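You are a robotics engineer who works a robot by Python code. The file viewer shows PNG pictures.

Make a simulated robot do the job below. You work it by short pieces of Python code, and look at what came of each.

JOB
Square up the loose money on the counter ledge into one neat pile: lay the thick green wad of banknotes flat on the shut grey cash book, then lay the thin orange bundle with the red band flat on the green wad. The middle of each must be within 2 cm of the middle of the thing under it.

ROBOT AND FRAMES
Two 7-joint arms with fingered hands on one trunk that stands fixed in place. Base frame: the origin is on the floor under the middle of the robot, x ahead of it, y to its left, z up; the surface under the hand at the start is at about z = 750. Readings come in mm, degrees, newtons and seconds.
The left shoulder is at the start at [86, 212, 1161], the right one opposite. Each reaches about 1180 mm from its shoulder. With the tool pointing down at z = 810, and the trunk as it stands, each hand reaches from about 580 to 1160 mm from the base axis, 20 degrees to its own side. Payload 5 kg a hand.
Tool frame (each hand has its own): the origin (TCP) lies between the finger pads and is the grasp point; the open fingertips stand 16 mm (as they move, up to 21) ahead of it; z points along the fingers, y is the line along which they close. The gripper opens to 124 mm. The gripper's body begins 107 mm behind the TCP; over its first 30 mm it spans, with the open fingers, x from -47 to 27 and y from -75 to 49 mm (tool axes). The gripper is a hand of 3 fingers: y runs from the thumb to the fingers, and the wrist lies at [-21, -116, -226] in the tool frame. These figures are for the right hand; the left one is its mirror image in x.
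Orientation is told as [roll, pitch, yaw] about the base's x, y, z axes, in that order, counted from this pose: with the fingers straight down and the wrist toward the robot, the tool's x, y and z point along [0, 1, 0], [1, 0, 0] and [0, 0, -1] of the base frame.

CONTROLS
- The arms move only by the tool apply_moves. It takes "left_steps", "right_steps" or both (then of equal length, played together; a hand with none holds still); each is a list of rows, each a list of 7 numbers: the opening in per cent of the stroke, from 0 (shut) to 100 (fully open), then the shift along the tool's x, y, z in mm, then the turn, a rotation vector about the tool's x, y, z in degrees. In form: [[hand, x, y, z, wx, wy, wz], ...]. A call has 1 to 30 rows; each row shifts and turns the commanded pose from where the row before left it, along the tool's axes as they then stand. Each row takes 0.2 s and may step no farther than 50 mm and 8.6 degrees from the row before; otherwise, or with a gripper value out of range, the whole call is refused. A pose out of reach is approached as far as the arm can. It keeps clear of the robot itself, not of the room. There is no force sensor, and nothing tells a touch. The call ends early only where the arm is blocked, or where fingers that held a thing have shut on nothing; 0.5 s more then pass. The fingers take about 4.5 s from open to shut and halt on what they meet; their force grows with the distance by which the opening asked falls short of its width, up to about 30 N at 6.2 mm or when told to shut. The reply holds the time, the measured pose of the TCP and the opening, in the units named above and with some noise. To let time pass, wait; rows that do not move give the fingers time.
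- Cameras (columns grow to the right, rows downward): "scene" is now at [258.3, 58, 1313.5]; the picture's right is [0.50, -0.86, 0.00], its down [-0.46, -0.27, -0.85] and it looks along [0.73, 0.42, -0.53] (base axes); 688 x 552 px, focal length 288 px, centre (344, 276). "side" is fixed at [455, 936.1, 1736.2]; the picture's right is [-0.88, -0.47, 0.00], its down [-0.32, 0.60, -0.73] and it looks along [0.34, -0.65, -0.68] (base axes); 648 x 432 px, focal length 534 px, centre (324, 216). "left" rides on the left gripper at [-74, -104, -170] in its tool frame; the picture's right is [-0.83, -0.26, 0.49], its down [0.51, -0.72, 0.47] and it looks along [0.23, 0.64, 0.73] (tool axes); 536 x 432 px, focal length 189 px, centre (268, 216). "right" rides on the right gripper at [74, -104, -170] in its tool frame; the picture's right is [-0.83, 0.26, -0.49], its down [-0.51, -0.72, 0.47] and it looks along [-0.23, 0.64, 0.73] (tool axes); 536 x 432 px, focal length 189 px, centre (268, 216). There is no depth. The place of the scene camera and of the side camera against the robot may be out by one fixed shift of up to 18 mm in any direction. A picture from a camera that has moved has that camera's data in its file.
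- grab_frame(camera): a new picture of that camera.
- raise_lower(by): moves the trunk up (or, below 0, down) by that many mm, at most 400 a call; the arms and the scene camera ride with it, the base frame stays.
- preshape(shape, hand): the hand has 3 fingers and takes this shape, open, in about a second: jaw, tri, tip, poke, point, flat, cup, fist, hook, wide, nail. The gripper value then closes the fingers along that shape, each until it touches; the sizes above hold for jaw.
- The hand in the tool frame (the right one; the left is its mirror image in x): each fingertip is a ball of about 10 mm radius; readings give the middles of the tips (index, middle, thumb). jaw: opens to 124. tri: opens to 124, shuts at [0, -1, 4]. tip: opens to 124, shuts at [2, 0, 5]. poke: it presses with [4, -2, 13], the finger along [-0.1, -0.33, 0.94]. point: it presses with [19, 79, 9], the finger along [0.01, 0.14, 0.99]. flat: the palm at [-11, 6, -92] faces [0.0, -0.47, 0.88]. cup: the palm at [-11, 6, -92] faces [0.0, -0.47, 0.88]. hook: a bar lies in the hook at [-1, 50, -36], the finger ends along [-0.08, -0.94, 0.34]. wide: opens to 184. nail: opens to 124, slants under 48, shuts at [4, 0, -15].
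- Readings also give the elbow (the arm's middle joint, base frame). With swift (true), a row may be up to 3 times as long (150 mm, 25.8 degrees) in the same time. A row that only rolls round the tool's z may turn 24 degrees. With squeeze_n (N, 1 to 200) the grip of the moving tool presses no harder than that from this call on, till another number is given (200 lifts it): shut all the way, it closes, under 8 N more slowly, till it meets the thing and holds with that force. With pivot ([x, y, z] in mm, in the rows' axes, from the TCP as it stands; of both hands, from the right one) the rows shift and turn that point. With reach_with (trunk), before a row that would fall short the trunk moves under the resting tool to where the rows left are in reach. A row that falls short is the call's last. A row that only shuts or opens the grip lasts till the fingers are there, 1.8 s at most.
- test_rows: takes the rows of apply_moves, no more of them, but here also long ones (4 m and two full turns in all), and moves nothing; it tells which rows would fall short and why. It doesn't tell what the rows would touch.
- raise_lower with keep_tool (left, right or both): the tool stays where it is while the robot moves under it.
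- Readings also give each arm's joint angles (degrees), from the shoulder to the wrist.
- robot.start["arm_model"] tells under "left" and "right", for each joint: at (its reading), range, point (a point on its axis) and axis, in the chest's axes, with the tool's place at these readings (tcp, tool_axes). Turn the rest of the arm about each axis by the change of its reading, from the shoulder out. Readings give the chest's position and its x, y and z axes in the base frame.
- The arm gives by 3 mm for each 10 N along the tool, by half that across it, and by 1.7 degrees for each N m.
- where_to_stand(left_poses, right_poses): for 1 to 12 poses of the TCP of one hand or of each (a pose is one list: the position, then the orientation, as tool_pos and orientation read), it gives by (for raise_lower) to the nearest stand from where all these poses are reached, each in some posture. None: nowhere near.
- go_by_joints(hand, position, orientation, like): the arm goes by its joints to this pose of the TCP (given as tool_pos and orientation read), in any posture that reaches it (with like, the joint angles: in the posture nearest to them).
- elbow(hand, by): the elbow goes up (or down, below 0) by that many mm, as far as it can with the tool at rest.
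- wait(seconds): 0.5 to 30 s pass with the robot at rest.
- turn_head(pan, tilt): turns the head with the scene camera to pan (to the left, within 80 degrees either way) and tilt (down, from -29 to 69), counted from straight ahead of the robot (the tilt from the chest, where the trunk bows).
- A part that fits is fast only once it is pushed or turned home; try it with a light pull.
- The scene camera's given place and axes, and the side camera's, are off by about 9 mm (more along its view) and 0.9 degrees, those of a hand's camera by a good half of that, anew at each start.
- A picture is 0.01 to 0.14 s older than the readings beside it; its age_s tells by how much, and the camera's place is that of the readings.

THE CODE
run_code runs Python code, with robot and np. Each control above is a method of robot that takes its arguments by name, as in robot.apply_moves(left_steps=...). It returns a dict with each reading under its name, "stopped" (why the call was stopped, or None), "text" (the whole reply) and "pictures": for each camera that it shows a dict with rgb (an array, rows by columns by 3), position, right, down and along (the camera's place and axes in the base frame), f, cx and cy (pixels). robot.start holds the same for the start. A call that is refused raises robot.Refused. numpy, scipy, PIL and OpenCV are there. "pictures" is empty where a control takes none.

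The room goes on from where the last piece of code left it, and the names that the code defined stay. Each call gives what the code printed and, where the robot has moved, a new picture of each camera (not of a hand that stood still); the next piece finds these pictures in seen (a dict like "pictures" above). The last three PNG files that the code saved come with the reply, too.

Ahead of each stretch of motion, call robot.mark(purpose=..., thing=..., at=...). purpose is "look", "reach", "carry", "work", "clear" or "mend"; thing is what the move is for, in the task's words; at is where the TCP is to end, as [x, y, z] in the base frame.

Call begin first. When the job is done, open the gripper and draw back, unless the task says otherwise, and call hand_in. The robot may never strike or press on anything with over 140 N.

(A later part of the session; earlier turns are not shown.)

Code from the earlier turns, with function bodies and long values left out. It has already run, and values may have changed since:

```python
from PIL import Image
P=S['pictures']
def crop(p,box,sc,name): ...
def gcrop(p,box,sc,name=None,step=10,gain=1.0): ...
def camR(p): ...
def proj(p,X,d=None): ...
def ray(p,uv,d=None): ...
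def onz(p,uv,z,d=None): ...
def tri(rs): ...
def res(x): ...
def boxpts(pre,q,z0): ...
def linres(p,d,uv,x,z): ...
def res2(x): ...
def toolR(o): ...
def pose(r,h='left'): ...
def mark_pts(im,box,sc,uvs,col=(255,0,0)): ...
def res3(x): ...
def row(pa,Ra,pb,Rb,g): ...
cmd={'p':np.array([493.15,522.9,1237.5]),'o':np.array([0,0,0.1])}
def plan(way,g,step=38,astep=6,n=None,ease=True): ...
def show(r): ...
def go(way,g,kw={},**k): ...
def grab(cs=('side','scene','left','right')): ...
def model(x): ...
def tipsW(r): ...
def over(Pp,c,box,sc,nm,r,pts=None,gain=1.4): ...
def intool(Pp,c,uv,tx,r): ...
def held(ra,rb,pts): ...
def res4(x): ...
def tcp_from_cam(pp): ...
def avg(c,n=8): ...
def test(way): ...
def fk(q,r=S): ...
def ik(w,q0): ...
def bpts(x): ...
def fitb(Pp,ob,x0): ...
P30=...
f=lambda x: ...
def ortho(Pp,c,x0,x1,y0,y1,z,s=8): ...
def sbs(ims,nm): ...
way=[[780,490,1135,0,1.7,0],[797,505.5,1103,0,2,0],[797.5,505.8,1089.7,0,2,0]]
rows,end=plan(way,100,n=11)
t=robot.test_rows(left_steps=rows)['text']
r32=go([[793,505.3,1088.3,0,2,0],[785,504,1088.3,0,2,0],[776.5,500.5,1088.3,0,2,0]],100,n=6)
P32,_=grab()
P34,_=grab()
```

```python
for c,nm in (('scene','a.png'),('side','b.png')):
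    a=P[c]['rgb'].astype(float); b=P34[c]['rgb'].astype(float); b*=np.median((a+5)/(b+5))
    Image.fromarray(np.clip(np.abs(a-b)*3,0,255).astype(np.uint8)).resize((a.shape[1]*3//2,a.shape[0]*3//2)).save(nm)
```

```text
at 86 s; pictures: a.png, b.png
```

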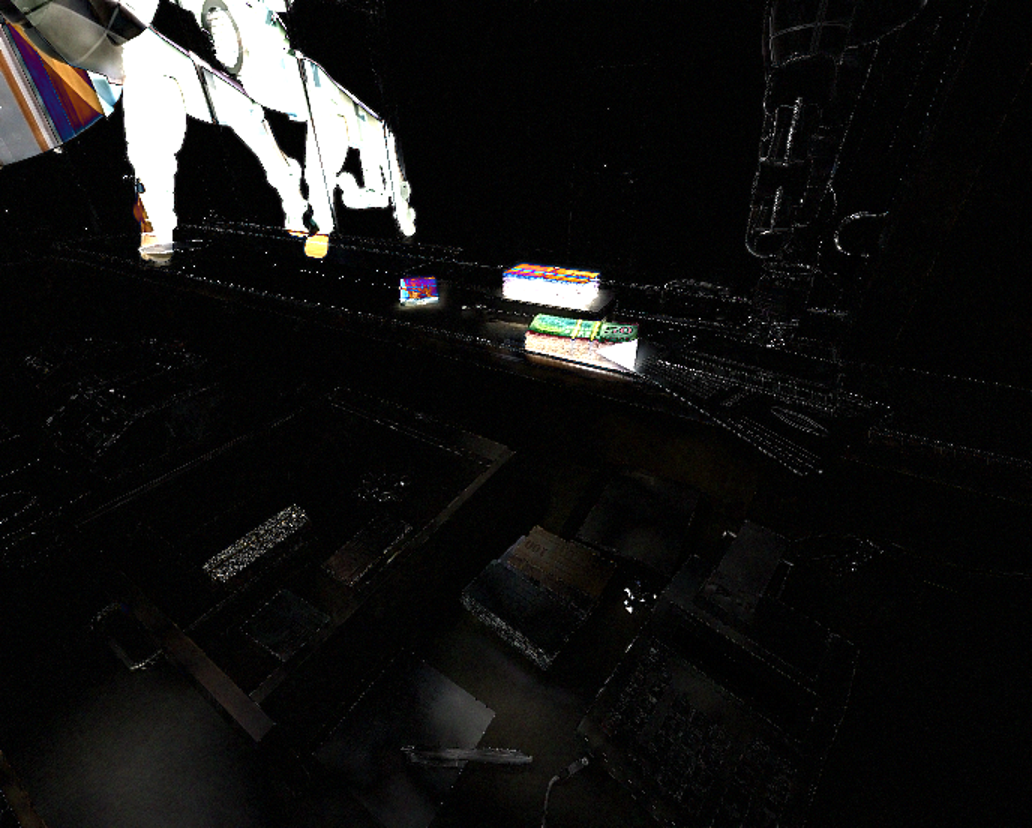

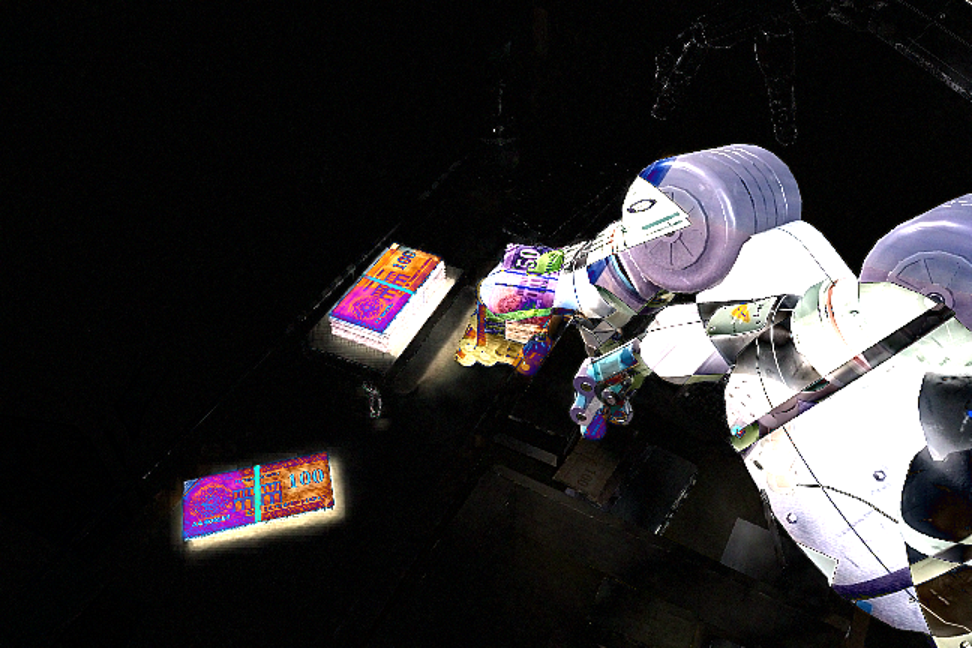

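Request:
hand_in()

```text
Handed in.
```

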